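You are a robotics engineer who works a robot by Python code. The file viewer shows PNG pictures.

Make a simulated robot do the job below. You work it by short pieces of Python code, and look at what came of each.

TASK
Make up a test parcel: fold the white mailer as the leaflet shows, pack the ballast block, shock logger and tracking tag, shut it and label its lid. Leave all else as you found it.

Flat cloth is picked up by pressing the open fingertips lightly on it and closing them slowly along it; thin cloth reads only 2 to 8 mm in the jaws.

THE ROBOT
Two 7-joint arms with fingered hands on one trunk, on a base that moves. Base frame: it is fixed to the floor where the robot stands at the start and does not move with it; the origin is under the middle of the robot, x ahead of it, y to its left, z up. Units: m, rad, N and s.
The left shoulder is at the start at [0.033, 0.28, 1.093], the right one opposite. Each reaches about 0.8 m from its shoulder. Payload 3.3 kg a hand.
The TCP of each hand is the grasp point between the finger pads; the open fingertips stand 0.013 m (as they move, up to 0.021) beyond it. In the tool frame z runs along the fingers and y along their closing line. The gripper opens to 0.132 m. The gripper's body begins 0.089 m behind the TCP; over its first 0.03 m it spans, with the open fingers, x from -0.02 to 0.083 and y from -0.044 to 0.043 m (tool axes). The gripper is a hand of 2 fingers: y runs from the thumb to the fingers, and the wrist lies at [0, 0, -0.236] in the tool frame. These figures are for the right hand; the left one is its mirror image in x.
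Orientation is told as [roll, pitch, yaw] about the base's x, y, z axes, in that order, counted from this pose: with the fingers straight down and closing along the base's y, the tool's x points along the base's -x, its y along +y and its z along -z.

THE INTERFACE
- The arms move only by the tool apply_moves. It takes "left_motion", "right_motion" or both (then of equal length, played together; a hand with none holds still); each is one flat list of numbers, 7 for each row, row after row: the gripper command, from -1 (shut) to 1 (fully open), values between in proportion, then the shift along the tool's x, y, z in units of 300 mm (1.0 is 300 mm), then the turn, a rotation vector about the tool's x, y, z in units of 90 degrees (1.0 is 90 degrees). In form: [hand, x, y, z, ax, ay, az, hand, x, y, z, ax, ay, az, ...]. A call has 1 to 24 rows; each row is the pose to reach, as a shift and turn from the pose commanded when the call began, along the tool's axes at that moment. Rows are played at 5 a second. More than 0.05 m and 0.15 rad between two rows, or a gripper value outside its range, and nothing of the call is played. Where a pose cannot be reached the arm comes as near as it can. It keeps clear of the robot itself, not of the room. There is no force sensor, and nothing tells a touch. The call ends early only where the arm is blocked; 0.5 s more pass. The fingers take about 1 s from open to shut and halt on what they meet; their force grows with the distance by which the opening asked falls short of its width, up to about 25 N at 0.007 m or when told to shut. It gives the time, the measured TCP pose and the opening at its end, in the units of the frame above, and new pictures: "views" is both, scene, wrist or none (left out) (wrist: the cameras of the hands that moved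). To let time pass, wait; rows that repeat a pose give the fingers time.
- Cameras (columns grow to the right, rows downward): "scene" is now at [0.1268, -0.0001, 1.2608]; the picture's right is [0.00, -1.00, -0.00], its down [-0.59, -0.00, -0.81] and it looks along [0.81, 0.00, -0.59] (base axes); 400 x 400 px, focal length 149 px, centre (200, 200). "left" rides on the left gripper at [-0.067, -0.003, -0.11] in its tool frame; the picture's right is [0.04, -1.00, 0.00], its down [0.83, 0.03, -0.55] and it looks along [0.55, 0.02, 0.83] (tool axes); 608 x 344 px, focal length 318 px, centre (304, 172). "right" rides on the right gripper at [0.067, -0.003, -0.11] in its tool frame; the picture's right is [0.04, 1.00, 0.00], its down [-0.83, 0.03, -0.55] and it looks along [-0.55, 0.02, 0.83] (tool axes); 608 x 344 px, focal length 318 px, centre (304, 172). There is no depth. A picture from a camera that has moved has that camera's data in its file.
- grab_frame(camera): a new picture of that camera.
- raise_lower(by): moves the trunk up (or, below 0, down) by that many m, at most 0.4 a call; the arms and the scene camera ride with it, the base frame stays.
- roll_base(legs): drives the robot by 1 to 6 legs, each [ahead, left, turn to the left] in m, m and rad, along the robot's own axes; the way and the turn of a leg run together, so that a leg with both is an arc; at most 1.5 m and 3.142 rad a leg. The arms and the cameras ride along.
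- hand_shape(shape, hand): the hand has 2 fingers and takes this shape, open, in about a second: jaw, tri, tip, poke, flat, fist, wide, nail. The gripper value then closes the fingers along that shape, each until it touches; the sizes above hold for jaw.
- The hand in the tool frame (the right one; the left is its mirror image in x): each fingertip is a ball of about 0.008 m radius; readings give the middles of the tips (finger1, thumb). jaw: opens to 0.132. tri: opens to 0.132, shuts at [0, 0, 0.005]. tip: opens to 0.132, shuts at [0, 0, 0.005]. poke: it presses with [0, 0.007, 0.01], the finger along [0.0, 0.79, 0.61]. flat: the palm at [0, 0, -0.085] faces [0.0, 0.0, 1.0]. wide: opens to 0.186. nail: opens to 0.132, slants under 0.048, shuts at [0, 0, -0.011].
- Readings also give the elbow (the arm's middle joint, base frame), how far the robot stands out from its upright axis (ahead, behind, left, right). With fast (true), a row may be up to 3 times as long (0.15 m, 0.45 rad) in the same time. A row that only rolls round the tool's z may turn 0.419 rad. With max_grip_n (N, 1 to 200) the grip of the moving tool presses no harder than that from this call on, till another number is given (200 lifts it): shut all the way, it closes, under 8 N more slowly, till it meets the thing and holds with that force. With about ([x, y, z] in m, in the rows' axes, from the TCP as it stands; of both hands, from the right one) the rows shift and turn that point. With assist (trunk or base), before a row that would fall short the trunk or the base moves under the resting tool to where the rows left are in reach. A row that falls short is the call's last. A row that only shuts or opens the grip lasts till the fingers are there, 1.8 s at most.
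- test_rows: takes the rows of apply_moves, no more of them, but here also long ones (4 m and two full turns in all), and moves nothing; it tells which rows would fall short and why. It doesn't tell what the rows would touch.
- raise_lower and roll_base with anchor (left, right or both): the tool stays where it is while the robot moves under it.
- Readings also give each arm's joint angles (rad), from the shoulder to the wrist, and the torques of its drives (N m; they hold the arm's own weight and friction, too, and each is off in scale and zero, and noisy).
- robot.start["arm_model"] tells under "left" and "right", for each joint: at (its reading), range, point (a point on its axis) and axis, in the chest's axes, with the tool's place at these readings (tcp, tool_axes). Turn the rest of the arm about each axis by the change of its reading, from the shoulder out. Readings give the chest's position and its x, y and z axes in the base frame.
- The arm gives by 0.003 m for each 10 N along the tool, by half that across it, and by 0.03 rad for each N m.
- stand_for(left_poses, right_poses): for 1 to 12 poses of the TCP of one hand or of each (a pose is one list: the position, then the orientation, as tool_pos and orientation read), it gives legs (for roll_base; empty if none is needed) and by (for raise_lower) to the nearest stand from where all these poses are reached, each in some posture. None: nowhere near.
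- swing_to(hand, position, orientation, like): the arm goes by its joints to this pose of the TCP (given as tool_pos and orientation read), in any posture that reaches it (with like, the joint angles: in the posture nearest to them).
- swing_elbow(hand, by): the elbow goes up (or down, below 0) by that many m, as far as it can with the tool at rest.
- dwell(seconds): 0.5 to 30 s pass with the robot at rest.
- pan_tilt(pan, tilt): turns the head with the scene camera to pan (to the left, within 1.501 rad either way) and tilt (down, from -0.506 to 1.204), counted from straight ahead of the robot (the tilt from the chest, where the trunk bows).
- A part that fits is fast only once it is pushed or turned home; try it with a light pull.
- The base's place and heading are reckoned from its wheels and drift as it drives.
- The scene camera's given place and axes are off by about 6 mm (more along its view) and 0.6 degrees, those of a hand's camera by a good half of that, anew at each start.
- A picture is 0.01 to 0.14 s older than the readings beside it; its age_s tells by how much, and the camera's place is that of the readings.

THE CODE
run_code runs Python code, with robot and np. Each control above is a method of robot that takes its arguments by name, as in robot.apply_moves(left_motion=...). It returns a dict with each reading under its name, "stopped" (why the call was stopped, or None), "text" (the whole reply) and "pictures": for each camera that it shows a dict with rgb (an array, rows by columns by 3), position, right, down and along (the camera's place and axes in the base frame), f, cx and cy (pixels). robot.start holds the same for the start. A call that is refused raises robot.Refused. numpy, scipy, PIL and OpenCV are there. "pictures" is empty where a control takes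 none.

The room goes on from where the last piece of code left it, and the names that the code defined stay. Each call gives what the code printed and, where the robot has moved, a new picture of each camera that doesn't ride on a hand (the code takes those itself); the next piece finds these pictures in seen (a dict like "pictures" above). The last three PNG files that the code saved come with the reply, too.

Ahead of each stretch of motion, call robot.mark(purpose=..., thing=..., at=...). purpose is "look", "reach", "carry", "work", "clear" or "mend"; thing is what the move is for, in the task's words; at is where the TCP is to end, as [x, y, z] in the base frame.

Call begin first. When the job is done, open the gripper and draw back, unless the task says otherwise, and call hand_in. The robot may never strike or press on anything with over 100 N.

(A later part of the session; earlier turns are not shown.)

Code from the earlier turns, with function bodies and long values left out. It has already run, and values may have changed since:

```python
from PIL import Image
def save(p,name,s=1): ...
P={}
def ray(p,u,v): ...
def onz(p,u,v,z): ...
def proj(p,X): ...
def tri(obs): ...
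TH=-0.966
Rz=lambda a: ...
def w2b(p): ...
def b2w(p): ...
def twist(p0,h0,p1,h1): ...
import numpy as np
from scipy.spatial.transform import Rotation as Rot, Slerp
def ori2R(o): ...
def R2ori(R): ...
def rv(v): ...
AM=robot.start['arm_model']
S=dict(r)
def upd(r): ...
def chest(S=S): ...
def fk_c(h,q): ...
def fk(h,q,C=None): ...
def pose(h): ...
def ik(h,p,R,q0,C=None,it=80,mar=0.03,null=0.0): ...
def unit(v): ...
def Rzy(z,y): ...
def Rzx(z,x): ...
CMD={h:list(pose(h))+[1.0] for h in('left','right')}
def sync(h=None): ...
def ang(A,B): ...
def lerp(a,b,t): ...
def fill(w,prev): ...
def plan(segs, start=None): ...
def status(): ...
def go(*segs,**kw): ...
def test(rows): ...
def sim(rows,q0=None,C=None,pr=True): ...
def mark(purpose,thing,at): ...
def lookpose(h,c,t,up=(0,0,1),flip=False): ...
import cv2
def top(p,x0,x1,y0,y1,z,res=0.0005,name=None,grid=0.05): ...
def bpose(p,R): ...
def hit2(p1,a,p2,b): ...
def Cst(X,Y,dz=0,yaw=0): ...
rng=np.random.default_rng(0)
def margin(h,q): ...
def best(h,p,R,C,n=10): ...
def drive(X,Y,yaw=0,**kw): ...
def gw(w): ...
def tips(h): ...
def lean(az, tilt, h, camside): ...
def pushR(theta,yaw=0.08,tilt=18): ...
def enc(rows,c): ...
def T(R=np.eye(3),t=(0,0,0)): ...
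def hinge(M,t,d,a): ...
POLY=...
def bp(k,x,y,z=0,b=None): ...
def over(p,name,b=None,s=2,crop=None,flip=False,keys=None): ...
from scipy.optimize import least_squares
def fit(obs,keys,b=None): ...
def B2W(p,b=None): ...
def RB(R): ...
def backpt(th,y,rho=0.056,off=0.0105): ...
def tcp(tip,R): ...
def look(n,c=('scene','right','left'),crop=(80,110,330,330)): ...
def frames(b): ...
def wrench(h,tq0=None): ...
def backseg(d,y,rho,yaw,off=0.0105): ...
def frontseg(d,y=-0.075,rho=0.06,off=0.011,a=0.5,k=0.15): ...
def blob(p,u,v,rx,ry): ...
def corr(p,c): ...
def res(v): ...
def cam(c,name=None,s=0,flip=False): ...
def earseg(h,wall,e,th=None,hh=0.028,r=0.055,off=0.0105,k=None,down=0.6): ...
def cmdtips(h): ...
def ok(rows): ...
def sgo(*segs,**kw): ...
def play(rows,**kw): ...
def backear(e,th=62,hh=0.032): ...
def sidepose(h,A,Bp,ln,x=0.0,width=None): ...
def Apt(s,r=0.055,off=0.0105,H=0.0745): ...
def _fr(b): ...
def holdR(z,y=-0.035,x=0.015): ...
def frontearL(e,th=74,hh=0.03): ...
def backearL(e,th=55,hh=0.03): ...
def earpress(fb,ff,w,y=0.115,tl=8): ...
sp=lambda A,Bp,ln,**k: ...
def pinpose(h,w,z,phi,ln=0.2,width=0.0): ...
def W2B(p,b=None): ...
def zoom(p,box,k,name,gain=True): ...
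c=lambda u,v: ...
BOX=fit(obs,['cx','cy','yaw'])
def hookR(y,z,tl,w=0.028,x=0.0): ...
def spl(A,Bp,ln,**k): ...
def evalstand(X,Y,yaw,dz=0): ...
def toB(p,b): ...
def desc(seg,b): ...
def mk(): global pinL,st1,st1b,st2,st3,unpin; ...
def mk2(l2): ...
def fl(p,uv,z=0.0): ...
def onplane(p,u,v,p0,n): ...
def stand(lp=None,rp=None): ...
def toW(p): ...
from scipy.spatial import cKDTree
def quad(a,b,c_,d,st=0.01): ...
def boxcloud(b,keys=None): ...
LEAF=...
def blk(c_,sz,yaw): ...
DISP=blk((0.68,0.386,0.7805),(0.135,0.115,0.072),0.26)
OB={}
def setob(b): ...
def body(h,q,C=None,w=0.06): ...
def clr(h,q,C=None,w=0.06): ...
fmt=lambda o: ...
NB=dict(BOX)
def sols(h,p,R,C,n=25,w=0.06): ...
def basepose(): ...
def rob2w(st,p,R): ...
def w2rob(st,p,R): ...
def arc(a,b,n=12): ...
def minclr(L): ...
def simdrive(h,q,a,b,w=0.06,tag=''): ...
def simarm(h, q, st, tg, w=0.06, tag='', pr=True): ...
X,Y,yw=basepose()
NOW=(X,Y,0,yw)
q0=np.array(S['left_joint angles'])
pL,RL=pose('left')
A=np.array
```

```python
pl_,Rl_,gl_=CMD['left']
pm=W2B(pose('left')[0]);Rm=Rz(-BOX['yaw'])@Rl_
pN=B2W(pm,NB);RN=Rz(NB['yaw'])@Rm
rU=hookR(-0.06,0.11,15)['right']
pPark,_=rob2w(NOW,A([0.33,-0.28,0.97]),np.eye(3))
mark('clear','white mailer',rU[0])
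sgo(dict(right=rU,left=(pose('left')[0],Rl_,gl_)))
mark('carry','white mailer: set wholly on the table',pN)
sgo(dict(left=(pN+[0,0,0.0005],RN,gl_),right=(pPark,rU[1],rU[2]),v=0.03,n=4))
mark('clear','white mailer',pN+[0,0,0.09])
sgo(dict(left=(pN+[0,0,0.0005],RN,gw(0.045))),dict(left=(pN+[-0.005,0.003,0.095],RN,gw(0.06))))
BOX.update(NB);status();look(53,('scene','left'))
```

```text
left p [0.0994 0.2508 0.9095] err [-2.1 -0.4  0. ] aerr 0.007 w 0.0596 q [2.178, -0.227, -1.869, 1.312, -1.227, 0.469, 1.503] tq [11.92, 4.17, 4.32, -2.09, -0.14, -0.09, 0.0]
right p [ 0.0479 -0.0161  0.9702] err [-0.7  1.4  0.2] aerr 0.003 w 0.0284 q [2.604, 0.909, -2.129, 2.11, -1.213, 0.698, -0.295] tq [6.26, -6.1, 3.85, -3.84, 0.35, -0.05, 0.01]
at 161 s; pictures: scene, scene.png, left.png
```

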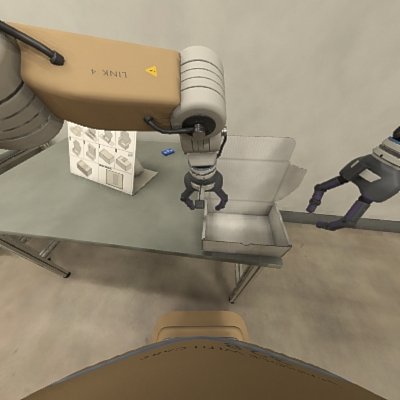

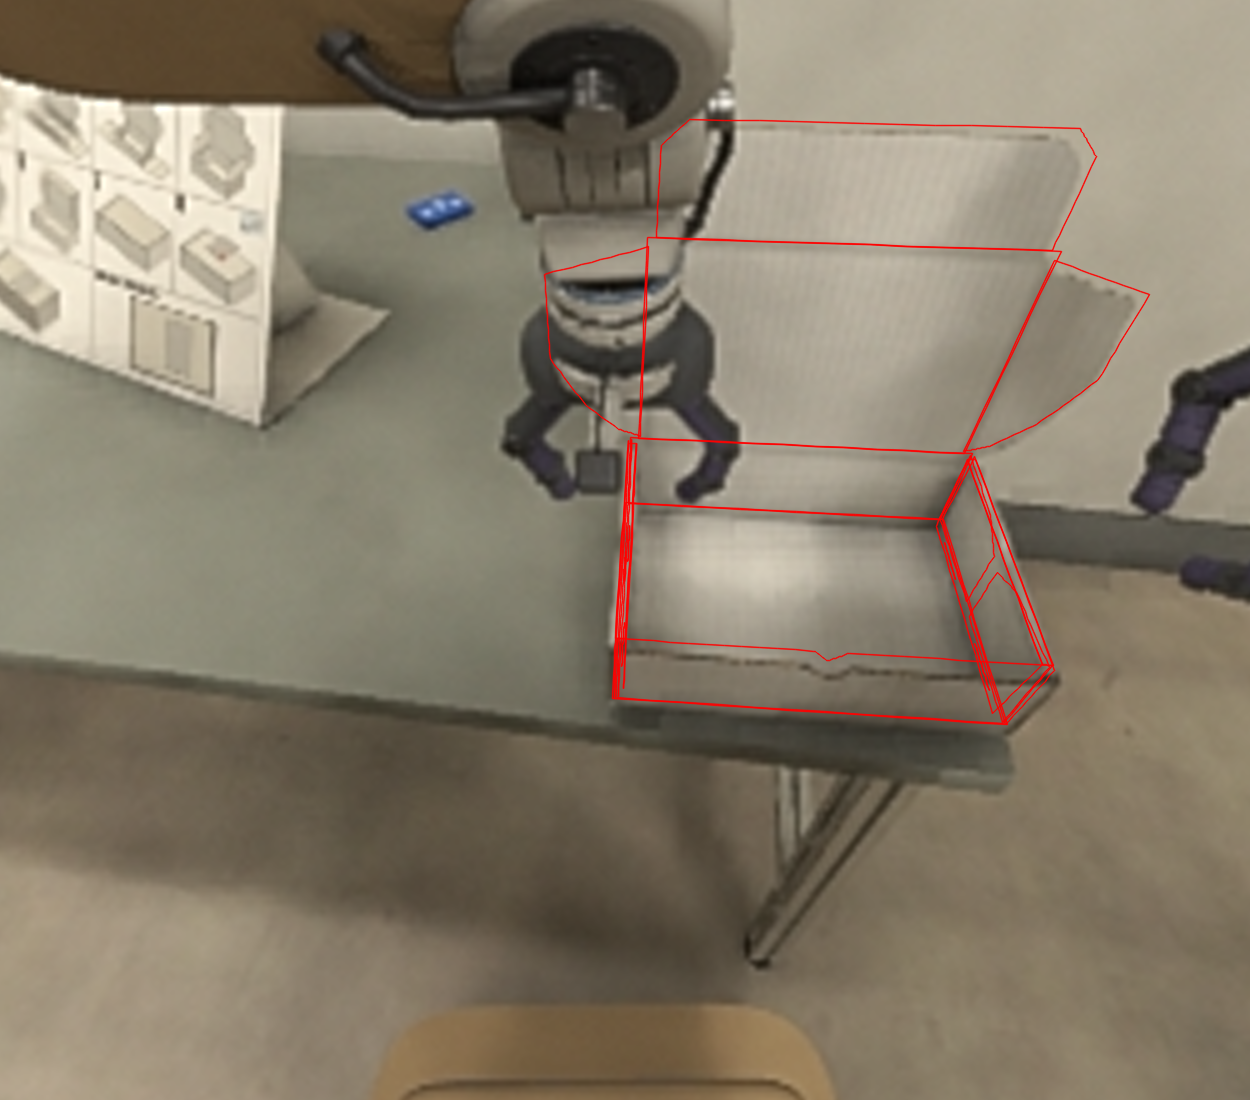

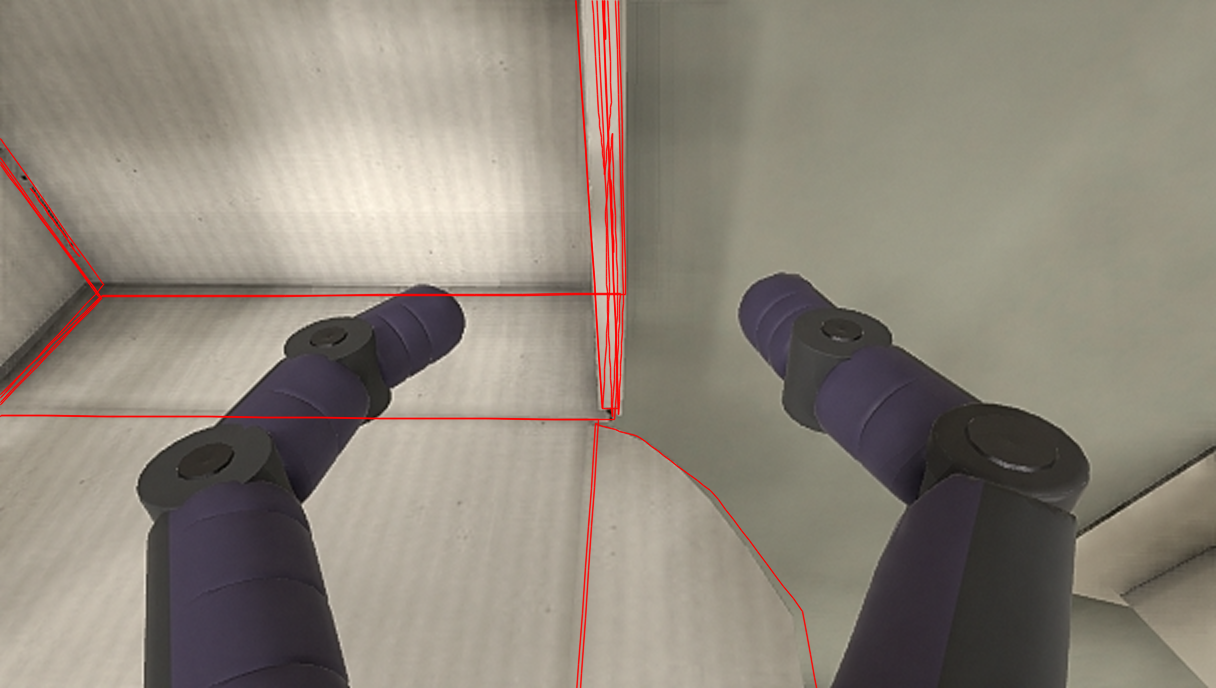

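```python
s=P['s53'];l=P['l53']
obs=[(s,5,'base',-0.083,-0.1255,(1008+400,733+550)),(s,5,'base',-0.083,0.1255,(613+400,703+550)),(l,2,'base',0.0815,-0.1175,(98,286)),(l,2,'sl',0.083,0.072,(616,412)),
     (s,5,'f',-0.0735,-0.123,(1054+400,680+550)),(s,5,'f',-0.0635,0,(836+400,676+550)),(s,5,'lid',0.162,-0.117,(1052+400,257+550))]
BOX.update(fit(obs,['cx','cy','yaw','f','b']));setob(BOX)
q0=np.array(S['left_joint angles']);pL,RL=pose('left')
T1=(-0.135,0.34,0,-1.2)
for z,tl0,az in[(0.93,0.6,0.7),(0.93,0.75,0.7),(0.92,0.6,0.9)]:
    pT,RT=rob2w(NOW,A([0.47,0.40,z]),lean(az,tl0,'left','under'))
    q=simarm('left',q0,NOW,[(A([0.085,0.42,0.92]),lean(0.25,0.35,'left','under')),(pT,RT)],tag='out')
    simdrive('left',q,NOW,T1);print(fk('left',q,Cst(*T1))[0])
    Rg=lean(0,0.5,'left','under')
    q=simarm('left',q,T1,[(A([0.57,0.061,0.87]),Rg),(A([0.61,0.061,0.792]),Rg)],w=0.08,tag=str((z,tl0)))
simdrive('right',np.array(S['right_joint angles']),NOW,T1);
```

```text
{'cx': 0.1091, 'cy': 0.1263, 'yaw': 0.0238, 'f': 87.7179, 'b': 86.2952} res [ 0.2  0.1 -0.4 -0.4  1.9 -0.8 -1.2 -0.6  0.6  0.5 -1.6 -0.6  2.1 -1.6]
out rows 12 err 0.000 mar 0.03 box 0.046 leaf 0.171 disp 0.489 wall 0.640 table 0.185 q [ 2.33  0.69 -2.17  1.98 -1.44 -0.15  1.87] elb [-0.14  0.69  1.23]
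 drive box 0.036 leaf 0.028 disp 0.212 wall 0.337 table 0.185
[0.4081 0.0469 0.93  ]
(0.93, 0.6) rows 8 err 0.000 mar 0.05 box 0.043 leaf 0.196 disp 0.188 wall 0.160 table 0.059 q [ 1.81  0.61 -2.38  0.81 -1.07  0.08  1.49] elb [0.37 0.23 1.12]
out rows 12 err 0.000 mar 0.03 box 0.046 leaf 0.171 disp 0.489 wall 0.639 table 0.166 q [ 2.34  0.6  -2.27  2.11 -1.43 -0.29  2.08] elb [-0.13  0.67  1.24]
 drive box 0.005 leaf 0.028 disp 0.211 wall 0.336 table 0.166
[0.4081 0.0469 0.93  ]
(0.93, 0.75) rows 8 err 0.000 mar 0.07 box 0.034 leaf 0.199 disp 0.188 wall 0.160 table 0.059 q [ 1.82  0.6  -2.44  0.83 -1.04  0.11  1.53] elb [0.37 0.23 1.12]
out rows 12 err 0.000 mar 0.03 box 0.046 leaf 0.164 disp 0.486 wall 0.635 table 0.175 q [ 2.31  0.55 -2.25  1.88 -1.43 -0.07  2.08] elb [-0.12  0.66  1.24]
 drive box 0.022 leaf 0.033 disp 0.215 wall 0.344 table 0.175
[0.4081 0.0469 0.92  ]
(0.92, 0.6) rows 8 err 0.000 mar 0.06 box 0.042 leaf 0.204 disp 0.188 wall 0.160 table 0.059 q [ 1.83  0.59 -2.47  0.84 -1.03  0.13  1.55] elb [0.37 0.23 1.12]
 drive box 0.100 leaf 0.615 disp 0.635 wall 0.669 table 0.269
at 161 s; pictures: none, as the robot has not moved
```

```python
res=[]
for a_,l_,z,tl0 in[(0.47,0.36,0.97,0.5),(0.44,0.36,0.97,0.4),(0.45,0.40,0.99,0.5),(0.47,0.40,0.95,0.45),(0.42,0.36,0.95,0.3)]:
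    pT,RT=rob2w(NOW,A([a_,l_,z]),lean(0.7,tl0,'left','under'))
    q=simarm('left',q0,NOW,[(A([0.085,0.42,0.93]),lean(0.25,0.3,'left','under')),(pT,RT)],tag='out')
    bst=(-1,)
    for mx in(-0.28,-0.24,-0.2):
      for my in(0.24,0.28,0.32):
        for mw in(-0.3,-0.5,-0.7):
            M=(mx,my,0,mw);L=[clr('left',q,Cst(*s_)) for s_ in arc(NOW,M,7)+arc(M,T1,8)]
            o=minclr(L);v=min(o['box'],o['leaf']-0.02)
            if v>bst[0]: bst=(v,M,o)
    print((a_,l_,z,tl0),bst[1],fmt(bst[2]))
```

```text
out rows 11 err 0.000 mar 0.03 box 0.048 leaf 0.182 disp 0.489 wall 0.635 table 0.214 q [ 2.42  0.57 -2.15  1.85 -1.44  0.11  1.82] elb [-0.14  0.66  1.27]
(0.47, 0.36, 0.97, 0.5) (-0.24, 0.28, 0, -0.5) box 0.036 leaf 0.078 disp 0.259 wall 0.371 table 0.238
out rows 11 err 0.000 mar 0.03 box 0.048 leaf 0.204 disp 0.500 wall 0.665 table 0.214 q [ 2.48  0.63 -2.16  1.91 -1.44  0.22  1.81] elb [-0.16  0.67  1.27]
(0.44, 0.36, 0.97, 0.4) (-0.28, 0.32, 0, -0.3) box 0.032 leaf 0.070 disp 0.266 wall 0.375 table 0.242
out rows 12 err 0.000 mar 0.03 box 0.048 leaf 0.206 disp 0.500 wall 0.660 table 0.214 q [ 2.56  0.68 -2.23  1.91 -1.44  0.14  1.73] elb [-0.18  0.69  1.27]
(0.45, 0.4, 0.99, 0.5) (-0.2, 0.24, 0, -0.7) box 0.056 leaf 0.075 disp 0.250 wall 0.346 table 0.242
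out rows 12 err 0.000 mar 0.03 box 0.048 leaf 0.180 disp 0.492 wall 0.640 table 0.214 q [ 2.37  0.7  -2.15  1.8  -1.44  0.07  1.67] elb [-0.15  0.69  1.24]
(0.47, 0.4, 0.95, 0.45) (-0.28, 0.24, 0, -0.3) box 0.055 leaf 0.064 disp 0.229 wall 0.340 table 0.223
out rows 11 err 0.000 mar 0.03 box 0.048 leaf 0.211 disp 0.503 wall 0.670 table 0.214 q [ 2.45  0.7  -2.14  1.94 -1.44  0.27  1.79] elb [-0.16  0.69  1.26]
(0.42, 0.36, 0.95, 0.3) (-0.28, 0.32, 0, -0.3) box 0.033 leaf 0.073 disp 0.268 wall 0.361 table 0.240
at 161 s; pictures: none, as the robot has not moved
```

```python
pT,RT=rob2w(NOW,A([0.46,0.40,0.98]),lean(0.7,0.5,'left','under'))
mark('reach','ballast block',[0.61,0.061,0.792])
sgo(dict(left=(A([0.085,0.42,0.945]),lean(0.25,0.3,'left','under'),gw(0.075))),dict(left=(pT,RT,gw(0.085))))
status();q=np.array(S['left_joint angles'])
def legclr(st):
    o=[]
    for lg in[(0.036,0.026),(0.036,1.32)]:
        d=Rz(-st[3])[:2,:2]@(A(lg)-st[:2]);e=np.array([max(d[0]-0.26,-0.31-d[0],0),max(abs(d[1])-0.25,0)]);o.append(np.linalg.norm(e)-0.025)
    return min(o)
def way(h,q,sts,w=0.06):
    pts=sum([arc(a,b,9) for a,b in zip(sts[:-1],sts[1:])],[])
    o=minclr([clr(h,q,Cst(*s_),w) for s_ in pts]);o['leg']=min(legclr(s_) for s_ in pts);return o
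T1=(-0.135,0.345,0,-1.2)
print(fmt(way('left',q,[NOW,T1])))
for M in[(-0.28,0.24,0,-0.3),(-0.26,0.25,0,-0.5),(-0.24,0.26,0,-0.7),(-0.28,0.27,0,-0.5),(-0.22,0.29,0,-0.8)]: print(M,fmt(way('left',q,[NOW,M,T1])))
look(54,('left',));
```

```text
left p [0.0906 0.6748 0.9805] err [-2.2  1.4  0.5] aerr 0.006 w 0.0834 q [2.555, 0.672, -2.278, 1.906, -1.389, 0.133, 1.733] tq [10.46, -3.21, 5.07, -1.64, -0.4, -0.47, 0.06]
right p [ 0.0486 -0.0164  0.9703] err [0.1 1.1 0.3] aerr 0.003 w 0.0284 q [2.602, 0.913, -2.131, 2.11, -1.213, 0.696, -0.298] tq [6.75, -5.92, 3.97, -3.47, 0.27, -0.03, 0.05]
box 0.068 leaf 0.054 disp 0.239 wall 0.344 table 0.242 leg 0.038
(-0.28, 0.24, 0, -0.3) box 0.058 leaf 0.081 disp 0.247 wall 0.346 table 0.242 leg 0.038
(-0.26, 0.25, 0, -0.5) box 0.050 leaf 0.079 disp 0.253 wall 0.347 table 0.242 leg 0.038
(-0.24, 0.26, 0, -0.7) box 0.032 leaf 0.082 disp 0.262 wall 0.347 table 0.242 leg 0.038
(-0.28, 0.27, 0, -0.5) box 0.046 leaf 0.086 disp 0.257 wall 0.347 table 0.242 leg 0.038
(-0.22, 0.29, 0, -0.8) box 0.041 leaf 0.070 disp 0.259 wall 0.347 table 0.242 leg 0.038
at 164 s; pictures: scene, left.png
```

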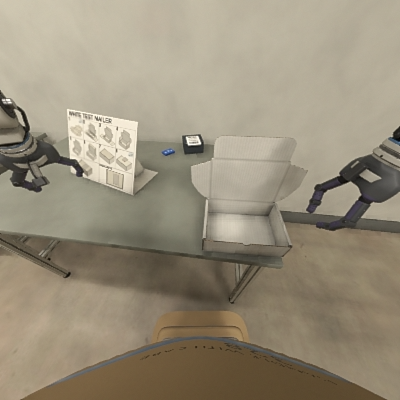

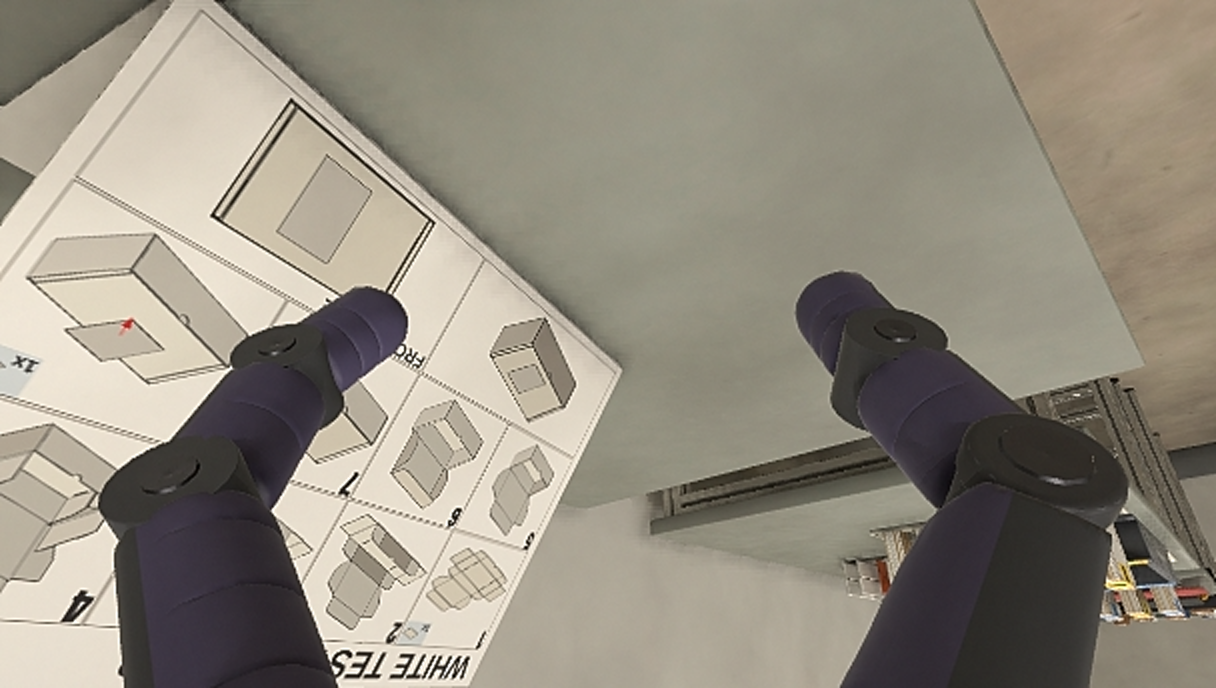

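```python
l=P['l54']
LC=[(0.249,0.586,0.7805),(0.369,0.98,0.7805),(0.518,0.935,1.045),(0.394,0.542,1.041)]
print([np.round(proj(l,A(c_))*2) for c_ in LC])
# rectify onto the leaflet plane
o=A(LC[0]);ex=unit(A(LC[0])-A(LC[1]));ey=unit(A(LC[3])-A(LC[0]))
res=0.0002;us=np.arange(-0.22,0.01,res);vs=np.arange(0.21,-0.005,-res)
G=o+us[None,:,None]*ex+vs[:,None,None]*ey
uv=proj(l,G).astype(np.float32)-0.5
Image.fromarray(cv2.remap(l['rgb'],uv[...,0],uv[...,1],cv2.INTER_CUBIC)).save('z1.png')
```

```text
[array([187., -27.]), array([624., 357.]), array([465., 682.]), array([-334.,  673.])]
at 164 s; pictures: z1.png
```

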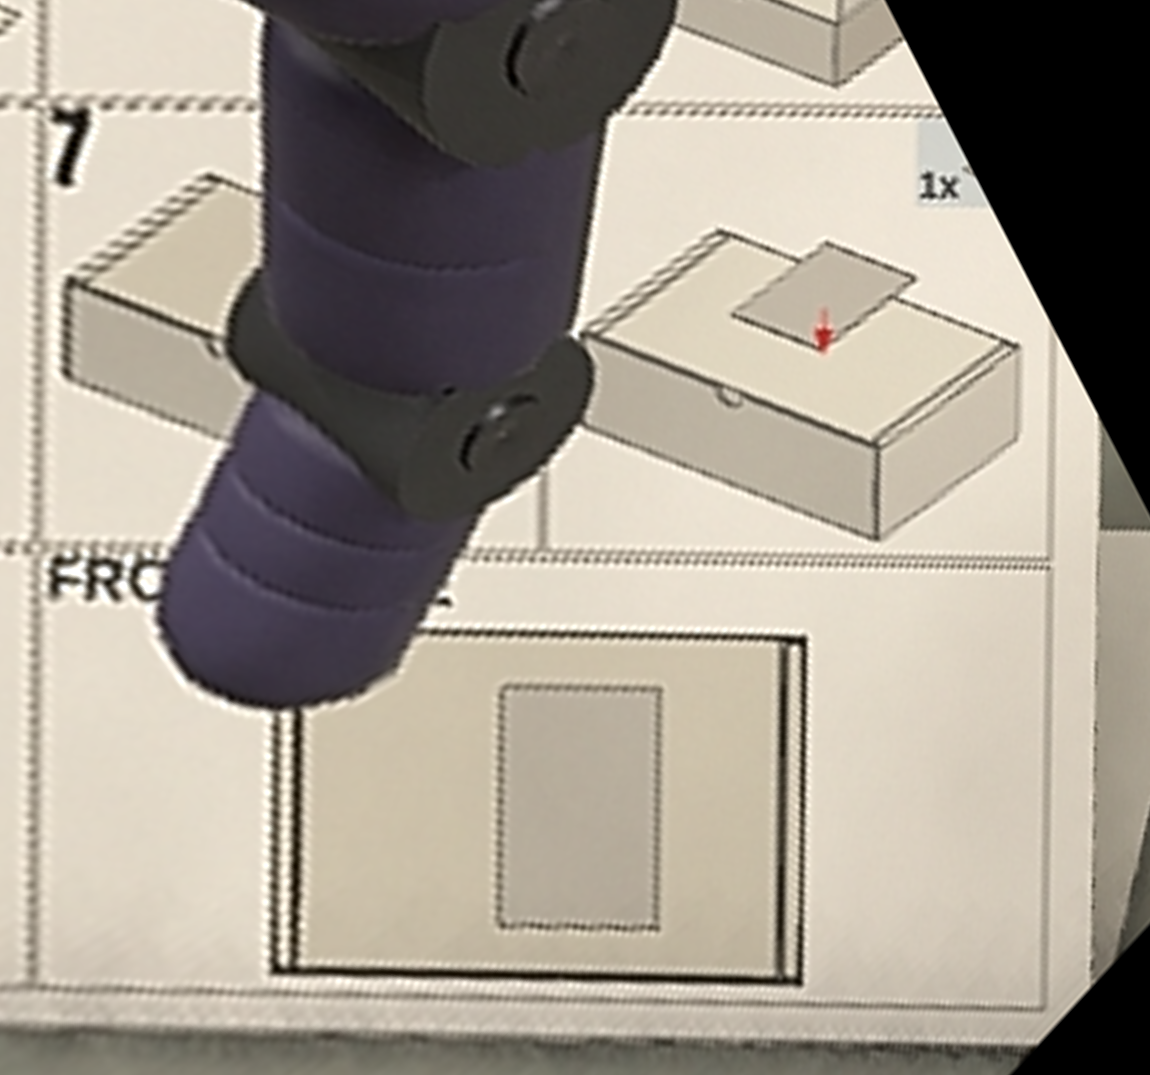

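```python
mark('reach','ballast block',[0.61,0.061,0.792])
drive(T1[0],T1[1],T1[3])
status();look(55,('scene','left'),crop=(20,60,270,280));
```

```text
base [-0.1332  0.3443  0.    ] -1.2129999999999999 None {}
left p [0.4041 0.0619 0.9805] err [0. 0. 0.] aerr 0.000 w 0.0835 q [2.557, 0.67, -2.276, 1.909, -1.391, 0.131, 1.737] tq [10.85, -2.46, 5.07, -1.62, -0.29, -0.45, 0.05]
right p [-0.2765 -0.0617  0.9684] err [0. 0. 0.] aerr 0.000 w 0.0284 q [2.604, 0.913, -2.131, 2.112, -1.213, 0.696, -0.297] tq [6.44, -5.9, 3.9, -3.89, 0.29, 0.02, 0.0]
at 167 s; pictures: scene, scene.png, left.png
```

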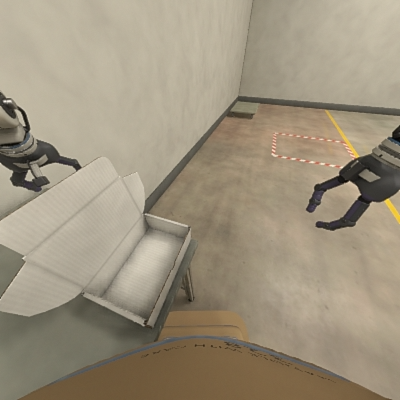

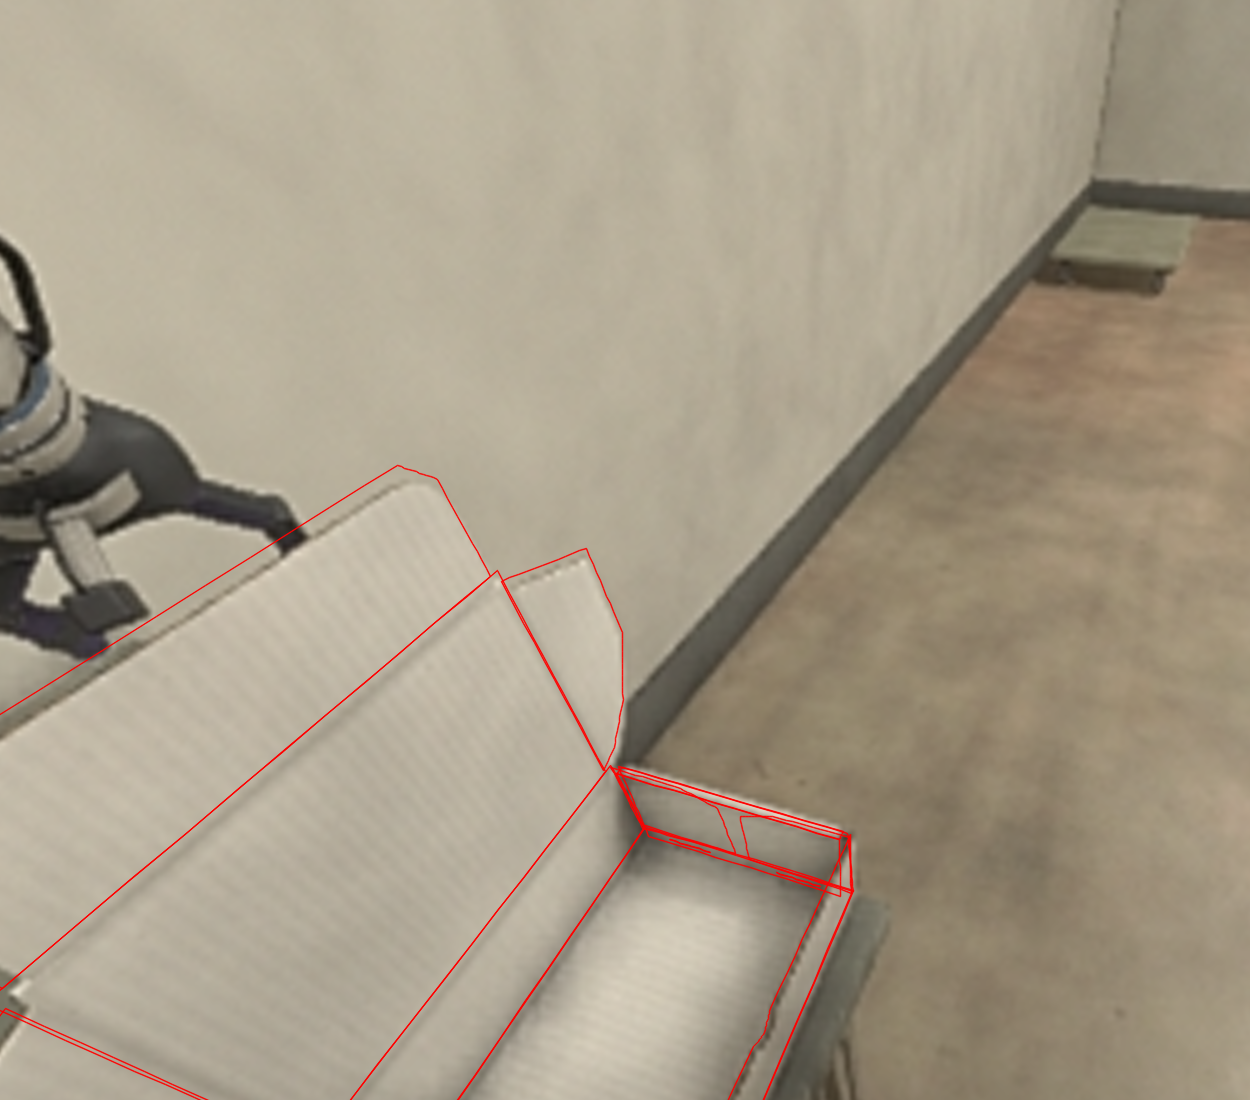

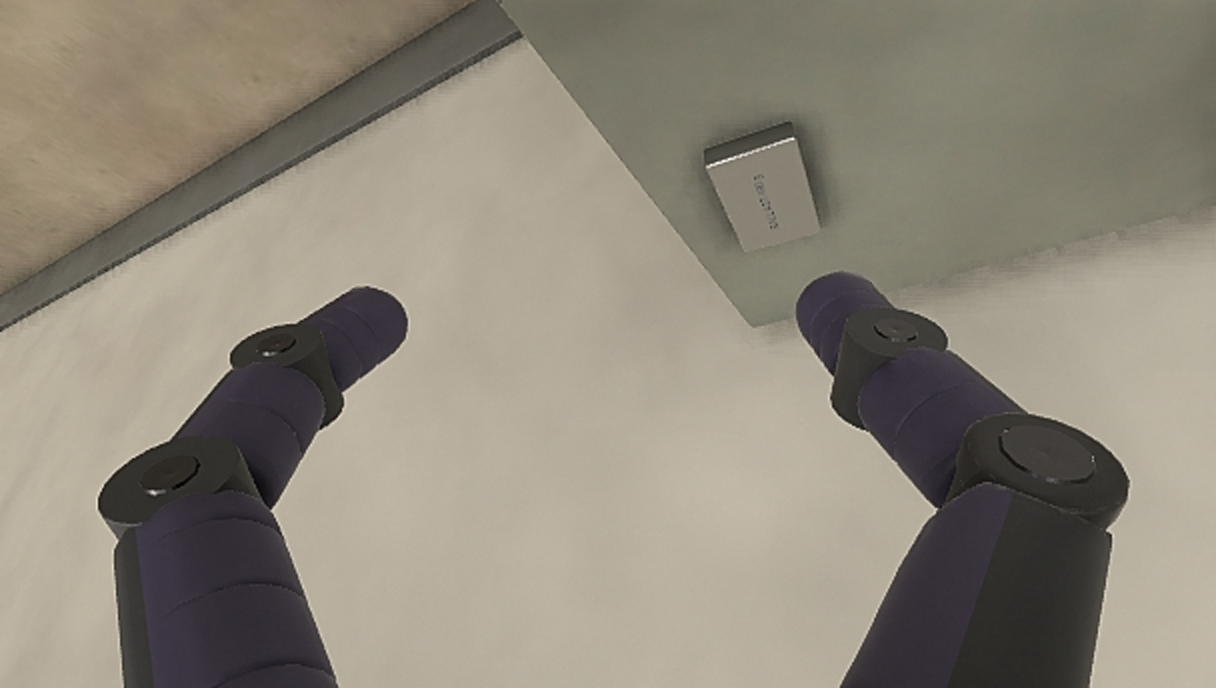

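```python
TZ=0.7805
def cub(obs,x0,fix={}):
    # obs: (pic,scale,(i,j,k),(u,v)); params cx,cy,yaw,L,W,H
    keys=[k for k in['cx','cy','yaw','L','W','H'] if k not in fix];d=dict(zip(['cx','cy','yaw','L','W','H'],x0));d.update(fix)
    def f(v):
        d.update(zip(keys,v))
        return np.concatenate([proj(p,A([d['cx'],d['cy'],TZ+k*d['H']])+Rz(d['yaw'])@[i*d['L']/2,j*d['W']/2,0])-A(uv)/s for p,s,(i,j,k),uv in obs])
    o=least_squares(f,[d[k] for k in keys],x_scale=0.01);f(o.x);print({k:round(float(v),4) for k,v in d.items()},np.round(o.fun,1));return d
l=P['l55']
ob1=[(l,2,(-1,-1,1),(705,168)),(l,2,(-1,1,1),(797,138)),(l,2,(1,1,1),(821,232)),(l,2,(1,-1,1),(745,252)),(l,2,(-1,-1,0),(704,150)),(l,2,(-1,1,0),(792,121))]
BAL=cub(ob1,[0.61,0.06,0,0.09,0.05,0.012])
zoom(l,(335,50,425,135),10,'z1.png')
X,Y,yw=basepose();NOW=(X,Y,0,yw);q0=A(S['left_joint angles'])
for tl in(0.35,0.42,0.5):
    Rg=lean(BAL['yaw'],tl,'left','under');g=A([BAL['cx'],BAL['cy'],TZ+0.0095]);pg=tcp(g,Rg)
    simarm('left',q0,NOW,[(pg-Rg[:,2]*0.07,Rg),(pg,Rg)],w=0.08,tag=str(tl))
    print(ok(plan([dict(left=(pg-Rg[:,2]*0.07,Rg,0)),dict(left=(pg,Rg,0))])))
```

```text
{'cx': 0.6105, 'cy': 0.0532, 'yaw': -0.1108, 'L': 0.0883, 'W': 0.0499, 'H': 0.0131} [ 0.3 -0.2 -0.4  0.2  0.1 -0.1 -0.2  0.1 -0.2  0.2  0.2 -0.2]
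0.35 rows 8 err 0.000 mar 0.03 box 0.035 leaf 0.196 disp 0.192 wall 0.156 table 0.079 q [ 1.79  0.55 -2.54  0.59 -0.99  0.45  1.34] elb [0.36 0.22 1.11]
True
0.42 rows 8 err 0.000 mar 0.04 box 0.046 leaf 0.196 disp 0.193 wall 0.156 table 0.071 q [ 1.85  0.61 -2.52  0.79 -0.97  0.27  1.43] elb [0.37 0.23 1.12]
True
0.5 rows 8 err 0.000 mar 0.05 box 0.052 leaf 0.197 disp 0.193 wall 0.156 table 0.062 q [ 1.89  0.64 -2.51  0.94 -0.96  0.11  1.51] elb [0.38 0.24 1.13]
True
at 167 s; pictures: scene, z1.png
```

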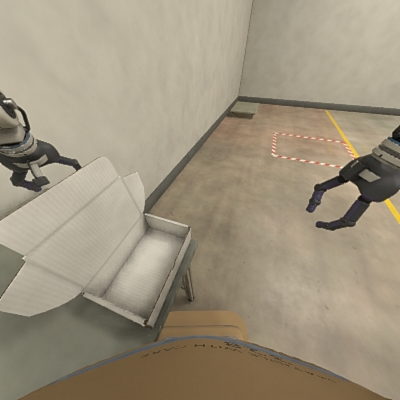

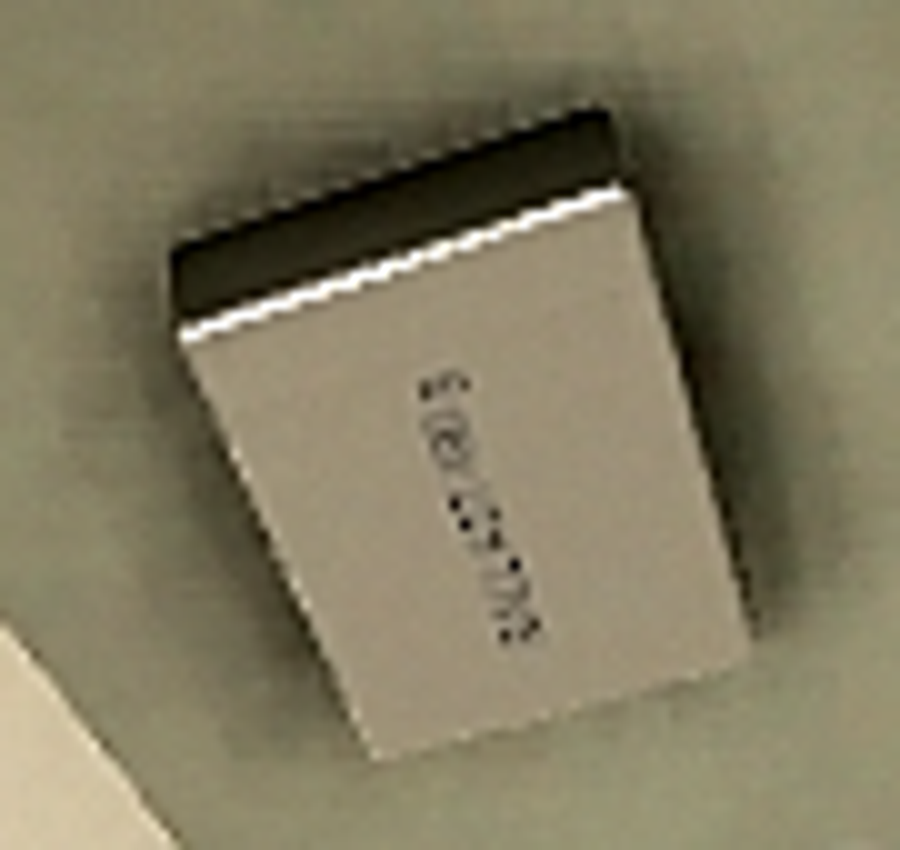

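```python
Rg=lean(BAL['yaw'],0.42,'left','under');pg=tcp([BAL['cx'],BAL['cy'],TZ+0.0095],Rg)
sgo(dict(left=(pg-Rg[:,2]*0.05,Rg,gw(0.074))))
status();print(fmt(clr('left',A(S['left_joint angles']))))
def cubover(p,d,name,s=2):
    im=cv2.resize(p['rgb'],None,fx=s,fy=s,interpolation=cv2.INTER_CUBIC)
    for k in(0,1):
        X=A([A([d['cx'],d['cy'],TZ+k*d['H']])+Rz(d['yaw'])@[i*d['L']/2,j*d['W']/2,0] for i,j in[(-1,-1),(-1,1),(1,1),(1,-1)]])
        cv2.polylines(im,[np.int32(proj(p,X)*s)],True,(255,0,0) if k else (0,0,255),1,cv2.LINE_AA)
    Image.fromarray(im).save(name)
l=cam('left','l56');cubover(l,BAL,'left.png')
```

```text
left p [0.5896 0.0559 0.8417] err [1.4 0.2 1.5] aerr 0.003 w 0.0732 q [1.974, 0.67, -2.332, 0.923, -1.18, 0.122, 1.363] tq [14.61, -1.7, 3.9, -1.44, 0.01, -0.42, 0.08]
right p [-0.2753 -0.06    0.9682] err [ 1.2  1.7 -0.2] aerr 0.001 w 0.0284 q [2.609, 0.911, -2.128, 2.11, -1.218, 0.702, -0.298] tq [6.38, -5.94, 3.87, -3.81, 0.31, -0.03, 0.03]
box 0.065 leaf 0.195 disp 0.200 wall 0.177 table 0.121
at 169 s; pictures: scene, left.png
```

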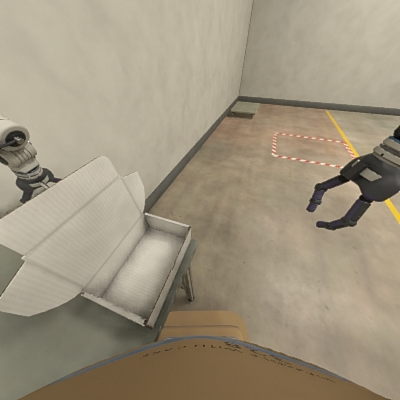

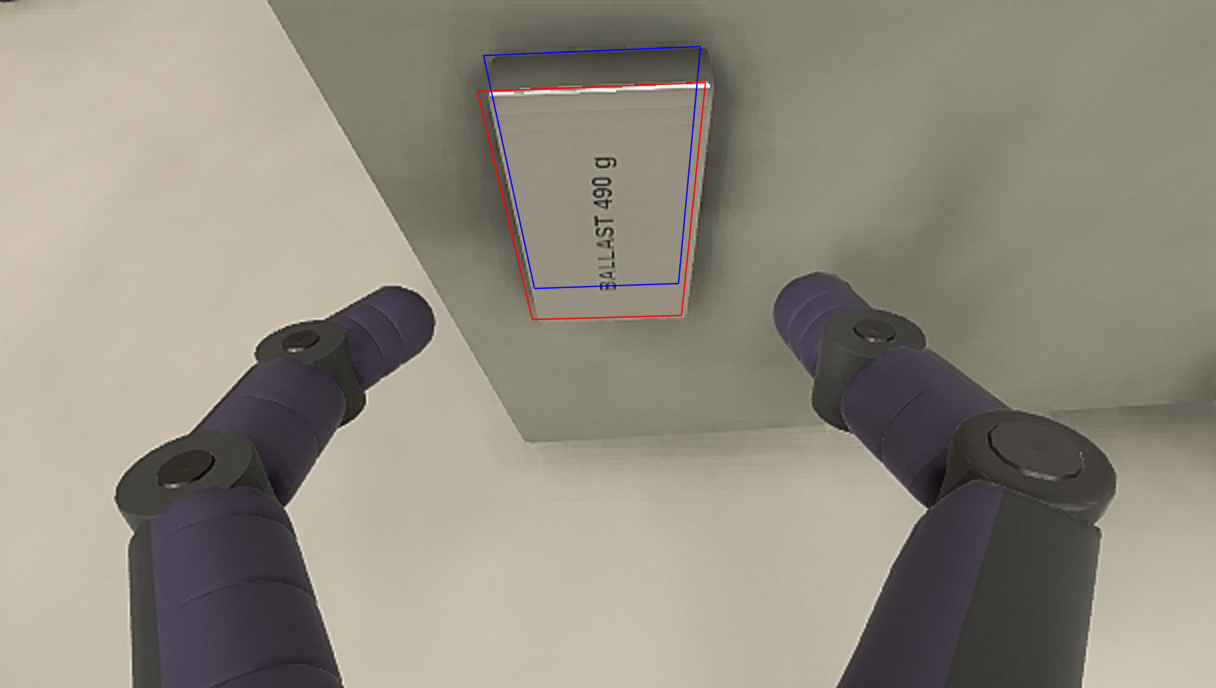

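```python
ob2=[(l,2,(-1,-1,1),(486,95)),(l,2,(-1,1,1),(713,86)),(l,2,(1,1,1),(686,318)),(l,2,(1,-1,1),(536,321)),(l,2,(-1,-1,0),(491,57)),(l,2,(-1,1,0),(707,47))]
BAL=cub(ob2,list(BAL.values()))
Rg=lean(BAL['yaw'],0.42,'left','under');pg=tcp([BAL['cx'],BAL['cy'],TZ+0.009],Rg)
sgo(dict(left=(pg,Rg,gw(0.072)),v=0.025),dict(left=(pg,Rg,-1)))
print(S['left_width'],tips('left'))
mark('carry','ballast block',B2W([0,-0.05,0.01]))
sgo(dict(left=(pg+[-0.005,0,0.02],Rg,-1),v=0.012),dict(left=(pg+[-0.03,0.005,0.06],Rg,-1)))
status();l=cam('left','l57',2)
```

```text
{'cx': 0.6107, 'cy': 0.0547, 'yaw': -0.1122, 'L': 0.088, 'W': 0.0498, 'H': 0.0141} [-0.4 -0.1  0.1  0.2 -0.2 -0.4  0.5  0.2 -0.  -0.4  0.1  0.4]
0.0492 [[0.6089 0.023  0.7909]
 [0.6164 0.0872 0.7896]]
left p [0.5764 0.0592 0.855 ] err [-2.3 -0.8  0.9] aerr 0.003 w 0.0443 q [1.969, 0.724, -2.164, 0.993, -1.295, -0.003, 1.349] tq [16.17, -2.69, 4.94, -1.86, 0.0, -0.72, 0.01]
right p [-0.2749 -0.0599  0.9683] err [ 1.6  1.8 -0.1] aerr 0.001 w 0.0284 q [2.601, 0.915, -2.131, 2.117, -1.211, 0.691, -0.295] tq [6.55, -5.47, 3.8, -3.69, 0.32, -0.01, 0.05]
at 174 s; pictures: scene, left.png
```

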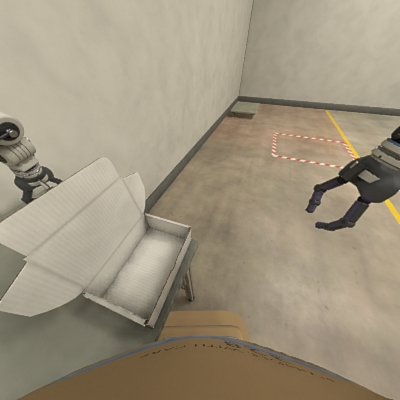

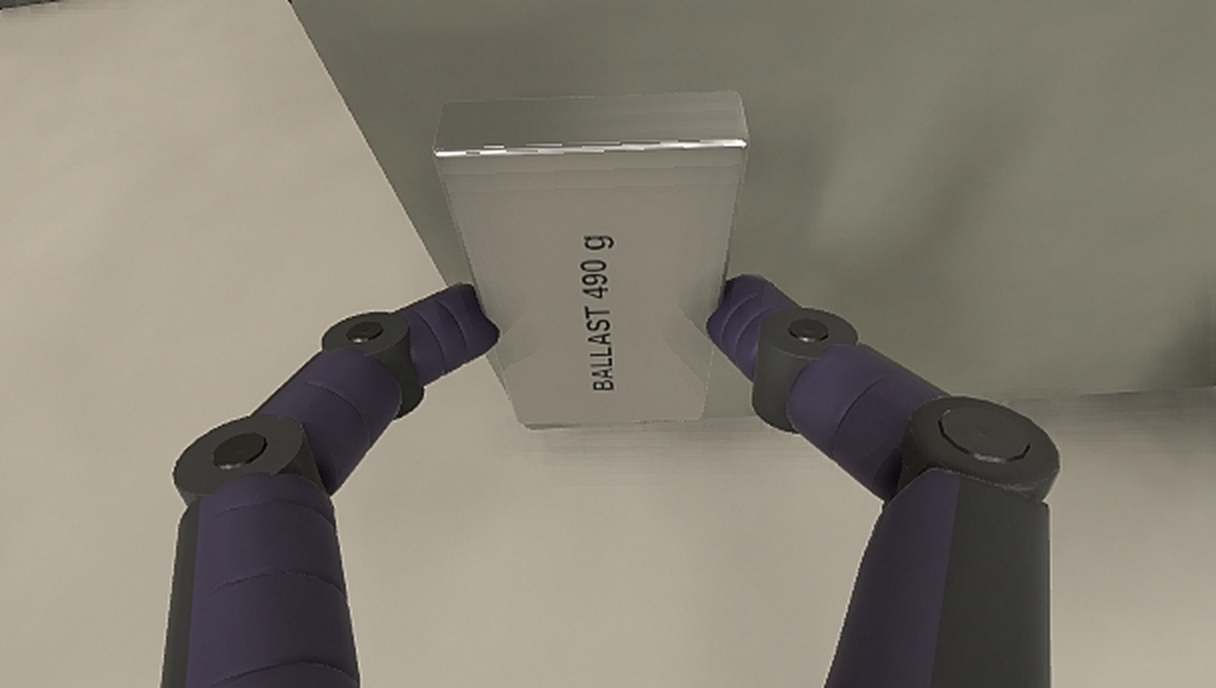

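```python
def pnp(p,d,obs,c0,R0):
    def f(v):
        R=rv(v[3:])@R0
        return np.concatenate([proj(p,v[:3]+R@[i*d['L']/2,j*d['W']/2,(k-0.5)*d['H']])-A(uv)/2 for (i,j,k),uv in obs])
    o=least_squares(f,np.r_[c0,0,0,0],x_scale=[.01]*3+[.1]*3);print('res',np.round(o.fun,1));return o.x[:3],rv(o.x[3:])@R0
cB,RBl=pnp(l,BAL,[((-1,-1,1),(433,156)),((-1,1,1),(749,144)),((1,1,1),(704,420)),((1,-1,1),(523,428)),((-1,-1,0),(442,102)),((-1,1,0),(741,90))],pose('left')[0],Rz(BAL['yaw']))
print(cB,Rot.from_matrix(RBl).as_euler('xyz'),[RBl.T@(t-cB) for t in tips('left')])
```

```text
res [-0.8  0.2  0.9 -0.6  1.   0.4 -1.5 -1.   1.1  0.8 -0.9  0.1]
[0.579  0.0593 0.8467] [ 0.0005 -0.0604 -0.1009] [array([-0.0007, -0.0289,  0.0043]), array([-0.0004,  0.0301,  0.0049])]
at 174 s; pictures: none, as the robot has not moved
```

```python
q0=A(S['left_joint angles']);TB=0.45
def placeB(x,y,z,az,tl): 
    R=lean(az,tl,'left','under');return tcp(B2W([x,y,z]),R),R
res=[]
for (px,py,pz,az) in[(0.42,0.08,0.90,-0.5),(0.43,0.12,0.90,-0.5),(0.42,0.08,0.94,-0.7),(0.45,0.14,0.92,-0.9)]:
    q=simarm('left',q0,NOW,[(A([px,py,pz]),lean(az,TB,'left','under'))],tag='ret')
    for Pl in[(-0.30,0.27,0,-0.4),(-0.29,0.24,0,-0.5),(-0.30,0.22,0,-0.4),(-0.27,0.28,0,-0.55)]:
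        o=way('left',q,[NOW,Pl]);print('   ',Pl,fmt(o),np.round(fk('left',q,Cst(*Pl))[0],2))
        if min(o['box'],o['leaf'])>0.03:
            simarm('left',q,Pl,[(A([0.20,0.41,0.91]),lean(-0.6,TB,'left','under')),(A([0.11,0.33,0.91]),lean(-1.1,TB,'left','under')),placeB(0.003,0.0,0.11,-1.55,TB),placeB(0.003,-0.05,0.03,-1.55,TB)],w=0.05,tag='        in')
```

```text
ret rows 5 err 0.000 mar 0.03 box 0.069 leaf 0.175 disp 0.215 wall 0.220 table 0.140 q [ 2.29  0.86 -2.14  1.97 -1.44 -0.09  1.73] elb [0.39 0.32 1.21]
    (-0.3, 0.27, 0, -0.4) box 0.046 leaf 0.053 disp 0.212 wall 0.325 table 0.173 leg 0.072 [0.27 0.49 0.9 ]
        in rows 20 err 0.000 mar 0.05 box 0.022 leaf 0.068 disp 0.326 wall 0.502 table 0.091 q [ 1.89  0.09 -1.98  1.53 -0.76  0.12  0.37] elb [0.1  0.4  1.16]
    (-0.29, 0.24, 0, -0.5) box 0.021 leaf 0.116 disp 0.222 wall 0.325 table 0.173 leg 0.072 [0.3 0.4 0.9]
    (-0.3, 0.22, 0, -0.4) box 0.027 leaf 0.094 disp 0.221 wall 0.325 table 0.173 leg 0.072 [0.27 0.44 0.9 ]
    (-0.27, 0.28, 0, -0.55) box 0.043 leaf 0.094 disp 0.212 wall 0.325 table 0.173 leg 0.072 [0.33 0.41 0.9 ]
        in rows 19 err 0.042 mar 0.03 box 0.022 leaf 0.100 disp 0.288 wall 0.461 table 0.091 q [ 2.19  0.04 -2.42  1.83 -0.33  0.05  0.78] elb [0.12 0.36 1.23]
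ret rows 5 err 0.000 mar 0.03 box 0.079 leaf 0.160 disp 0.207 wall 0.218 table 0.140 q [ 2.42  0.98 -2.25  2.11 -1.43 -0.09  1.73] elb [0.41 0.36 1.21]
    (-0.3, 0.27, 0, -0.4) box 0.059 leaf 0.045 disp 0.200 wall 0.315 table 0.173 leg 0.072 [0.25 0.52 0.9 ]
        in rows 20 err 0.000 mar 0.05 box 0.022 leaf 0.064 disp 0.348 wall 0.521 table 0.091 q [ 1.92  0.08 -2.03  1.53 -0.71  0.14  0.4 ] elb [0.1  0.4  1.16]
    (-0.29, 0.24, 0, -0.5) box 0.037 leaf 0.089 disp 0.208 wall 0.315 table 0.173 leg 0.072 [0.28 0.44 0.9 ]
        in rows 19 err 0.029 mar 0.03 box 0.022 leaf 0.100 disp 0.322 wall 0.498 table 0.091 q [ 2.16  0.16 -2.37  1.86 -0.39  0.06  0.64] elb [0.12 0.37 1.22]
    (-0.3, 0.22, 0, -0.4) box 0.042 leaf 0.079 disp 0.207 wall 0.315 table 0.173 leg 0.072 [0.25 0.47 0.9 ]
        in rows 20 err 0.006 mar 0.03 box 0.022 leaf 0.090 disp 0.344 wall 0.521 table 0.091 q [ 2.09  0.15 -2.29  1.77 -0.45  0.12  0.52] elb [0.1  0.38 1.21]
    (-0.27, 0.28, 0, -0.55) box 0.056 leaf 0.066 disp 0.202 wall 0.315 table 0.173 leg 0.072 [0.31 0.45 0.9 ]
        in rows 19 err 0.042 mar 0.03 box 0.022 leaf 0.079 disp 0.299 wall 0.475 table 0.091 q [ 2.19  0.04 -2.42  1.83 -0.33  0.05  0.78] elb [0.12 0.36 1.23]
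ret rows 5 err 0.000 mar 0.03 box 0.083 leaf 0.169 disp 0.216 wall 0.218 table 0.148 q [ 2.42  0.93 -2.14  1.98 -1.44 -0.    1.46] elb [0.4  0.35 1.22]
    (-0.3, 0.27, 0, -0.4) box 0.065 leaf 0.059 disp 0.217 wall 0.322 table 0.213 leg 0.072 [0.27 0.49 0.94]
        in rows 19 err 0.000 mar 0.05 box 0.022 leaf 0.074 disp 0.339 wall 0.509 table 0.091 q [ 1.9   0.09 -2.    1.53 -0.74  0.13  0.38] elb [0.1  0.4  1.16]
    (-0.29, 0.24, 0, -0.5) box 0.041 leaf 0.112 disp 0.227 wall 0.322 table 0.213 leg 0.072 [0.3  0.4  0.94]
        in rows 18 err 0.029 mar 0.03 box 0.022 leaf 0.119 disp 0.315 wall 0.485 table 0.091 q [ 2.16  0.16 -2.37  1.86 -0.39  0.06  0.64] elb [0.12 0.37 1.22]
    (-0.3, 0.22, 0, -0.4) box 0.044 leaf 0.095 disp 0.226 wall 0.322 table 0.213 leg 0.072 [0.27 0.44 0.94]
        in rows 19 err 0.006 mar 0.03 box 0.022 leaf 0.106 disp 0.339 wall 0.509 table 0.091 q [ 2.09  0.15 -2.29  1.77 -0.45  0.12  0.52] elb [0.1  0.38 1.21]
    (-0.27, 0.28, 0, -0.55) box 0.061 leaf 0.089 disp 0.218 wall 0.322 table 0.213 leg 0.072 [0.33 0.41 0.94]
        in rows 18 err 0.042 mar 0.03 box 0.022 leaf 0.099 disp 0.293 wall 0.462 table 0.091 q [ 2.19  0.04 -2.42  1.83 -0.33  0.05  0.78] elb [0.12 0.36 1.23]
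ret rows 6 err 0.000 mar 0.03 box 0.087 leaf 0.101 disp 0.197 wall 0.208 table 0.141 q [ 2.62  1.27 -2.28  2.11 -1.43 -0.05  1.08] elb [0.42 0.44 1.17]
    (-0.3, 0.27, 0, -0.4) box 0.087 leaf 0.017 disp 0.176 wall 0.290 table 0.193 leg 0.072 [0.25 0.55 0.92]
    (-0.29, 0.24, 0, -0.5) box 0.087 leaf 0.057 disp 0.183 wall 0.290 table 0.193 leg 0.072 [0.28 0.47 0.92]
        in rows 16 err 0.029 mar 0.03 box 0.022 leaf 0.089 disp 0.333 wall 0.503 table 0.091 q [ 2.16  0.16 -2.37  1.86 -0.39  0.06  0.64] elb [0.12 0.37 1.22]
    (-0.3, 0.22, 0, -0.4) box 0.087 leaf 0.053 disp 0.182 wall 0.290 table 0.193 leg 0.072 [0.25 0.5  0.92]
        in rows 17 err 0.006 mar 0.03 box 0.022 leaf 0.080 disp 0.361 wall 0.526 table 0.091 q [ 2.09  0.15 -2.29  1.77 -0.45  0.12  0.52] elb [0.1  0.38 1.21]
    (-0.27, 0.28, 0, -0.55) box 0.087 leaf 0.030 disp 0.176 wall 0.290 table 0.193 leg 0.072 [0.32 0.48 0.92]
        in rows 17 err 0.042 mar 0.03 box 0.022 leaf 0.060 disp 0.306 wall 0.473 table 0.091 q [ 2.19  0.04 -2.42  1.83 -0.33  0.05  0.78] elb [0.12 0.36 1.23]
at 174 s; pictures: none, as the robot has not moved
```

```python
Rr=lean(-0.65,TB,'left','under')
sgo(dict(left=(A([0.42,0.085,0.915]),Rr,-1),v=0.035,w=0.1))
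status();l=cam('left','l58',2)
Pl=(-0.305,0.26,0,-0.4);print(fmt(way('left',A(S['left_joint angles']),[NOW,Pl],w=0.05)))
```

```text
left p [0.4179 0.0841 0.9165] err [-2.1 -0.9  1.5] aerr 0.004 w 0.0444 q [2.409, 0.899, -2.217, 2.019, -1.37, -0.045, 1.566] tq [12.3, -3.78, 7.08, -1.77, -0.24, -0.75, 0.0]
right p [-0.275  -0.0602  0.9679] err [ 1.5  1.5 -0.5] aerr 0.001 w 0.0284 q [2.601, 0.913, -2.131, 2.112, -1.211, 0.693, -0.297] tq [6.98, -4.97, 3.92, -3.35, 0.25, -0.01, 0.08]
box 0.048 leaf 0.071 disp 0.222 wall 0.324 table 0.190 leg 0.072
at 176 s; pictures: scene, left.png
```

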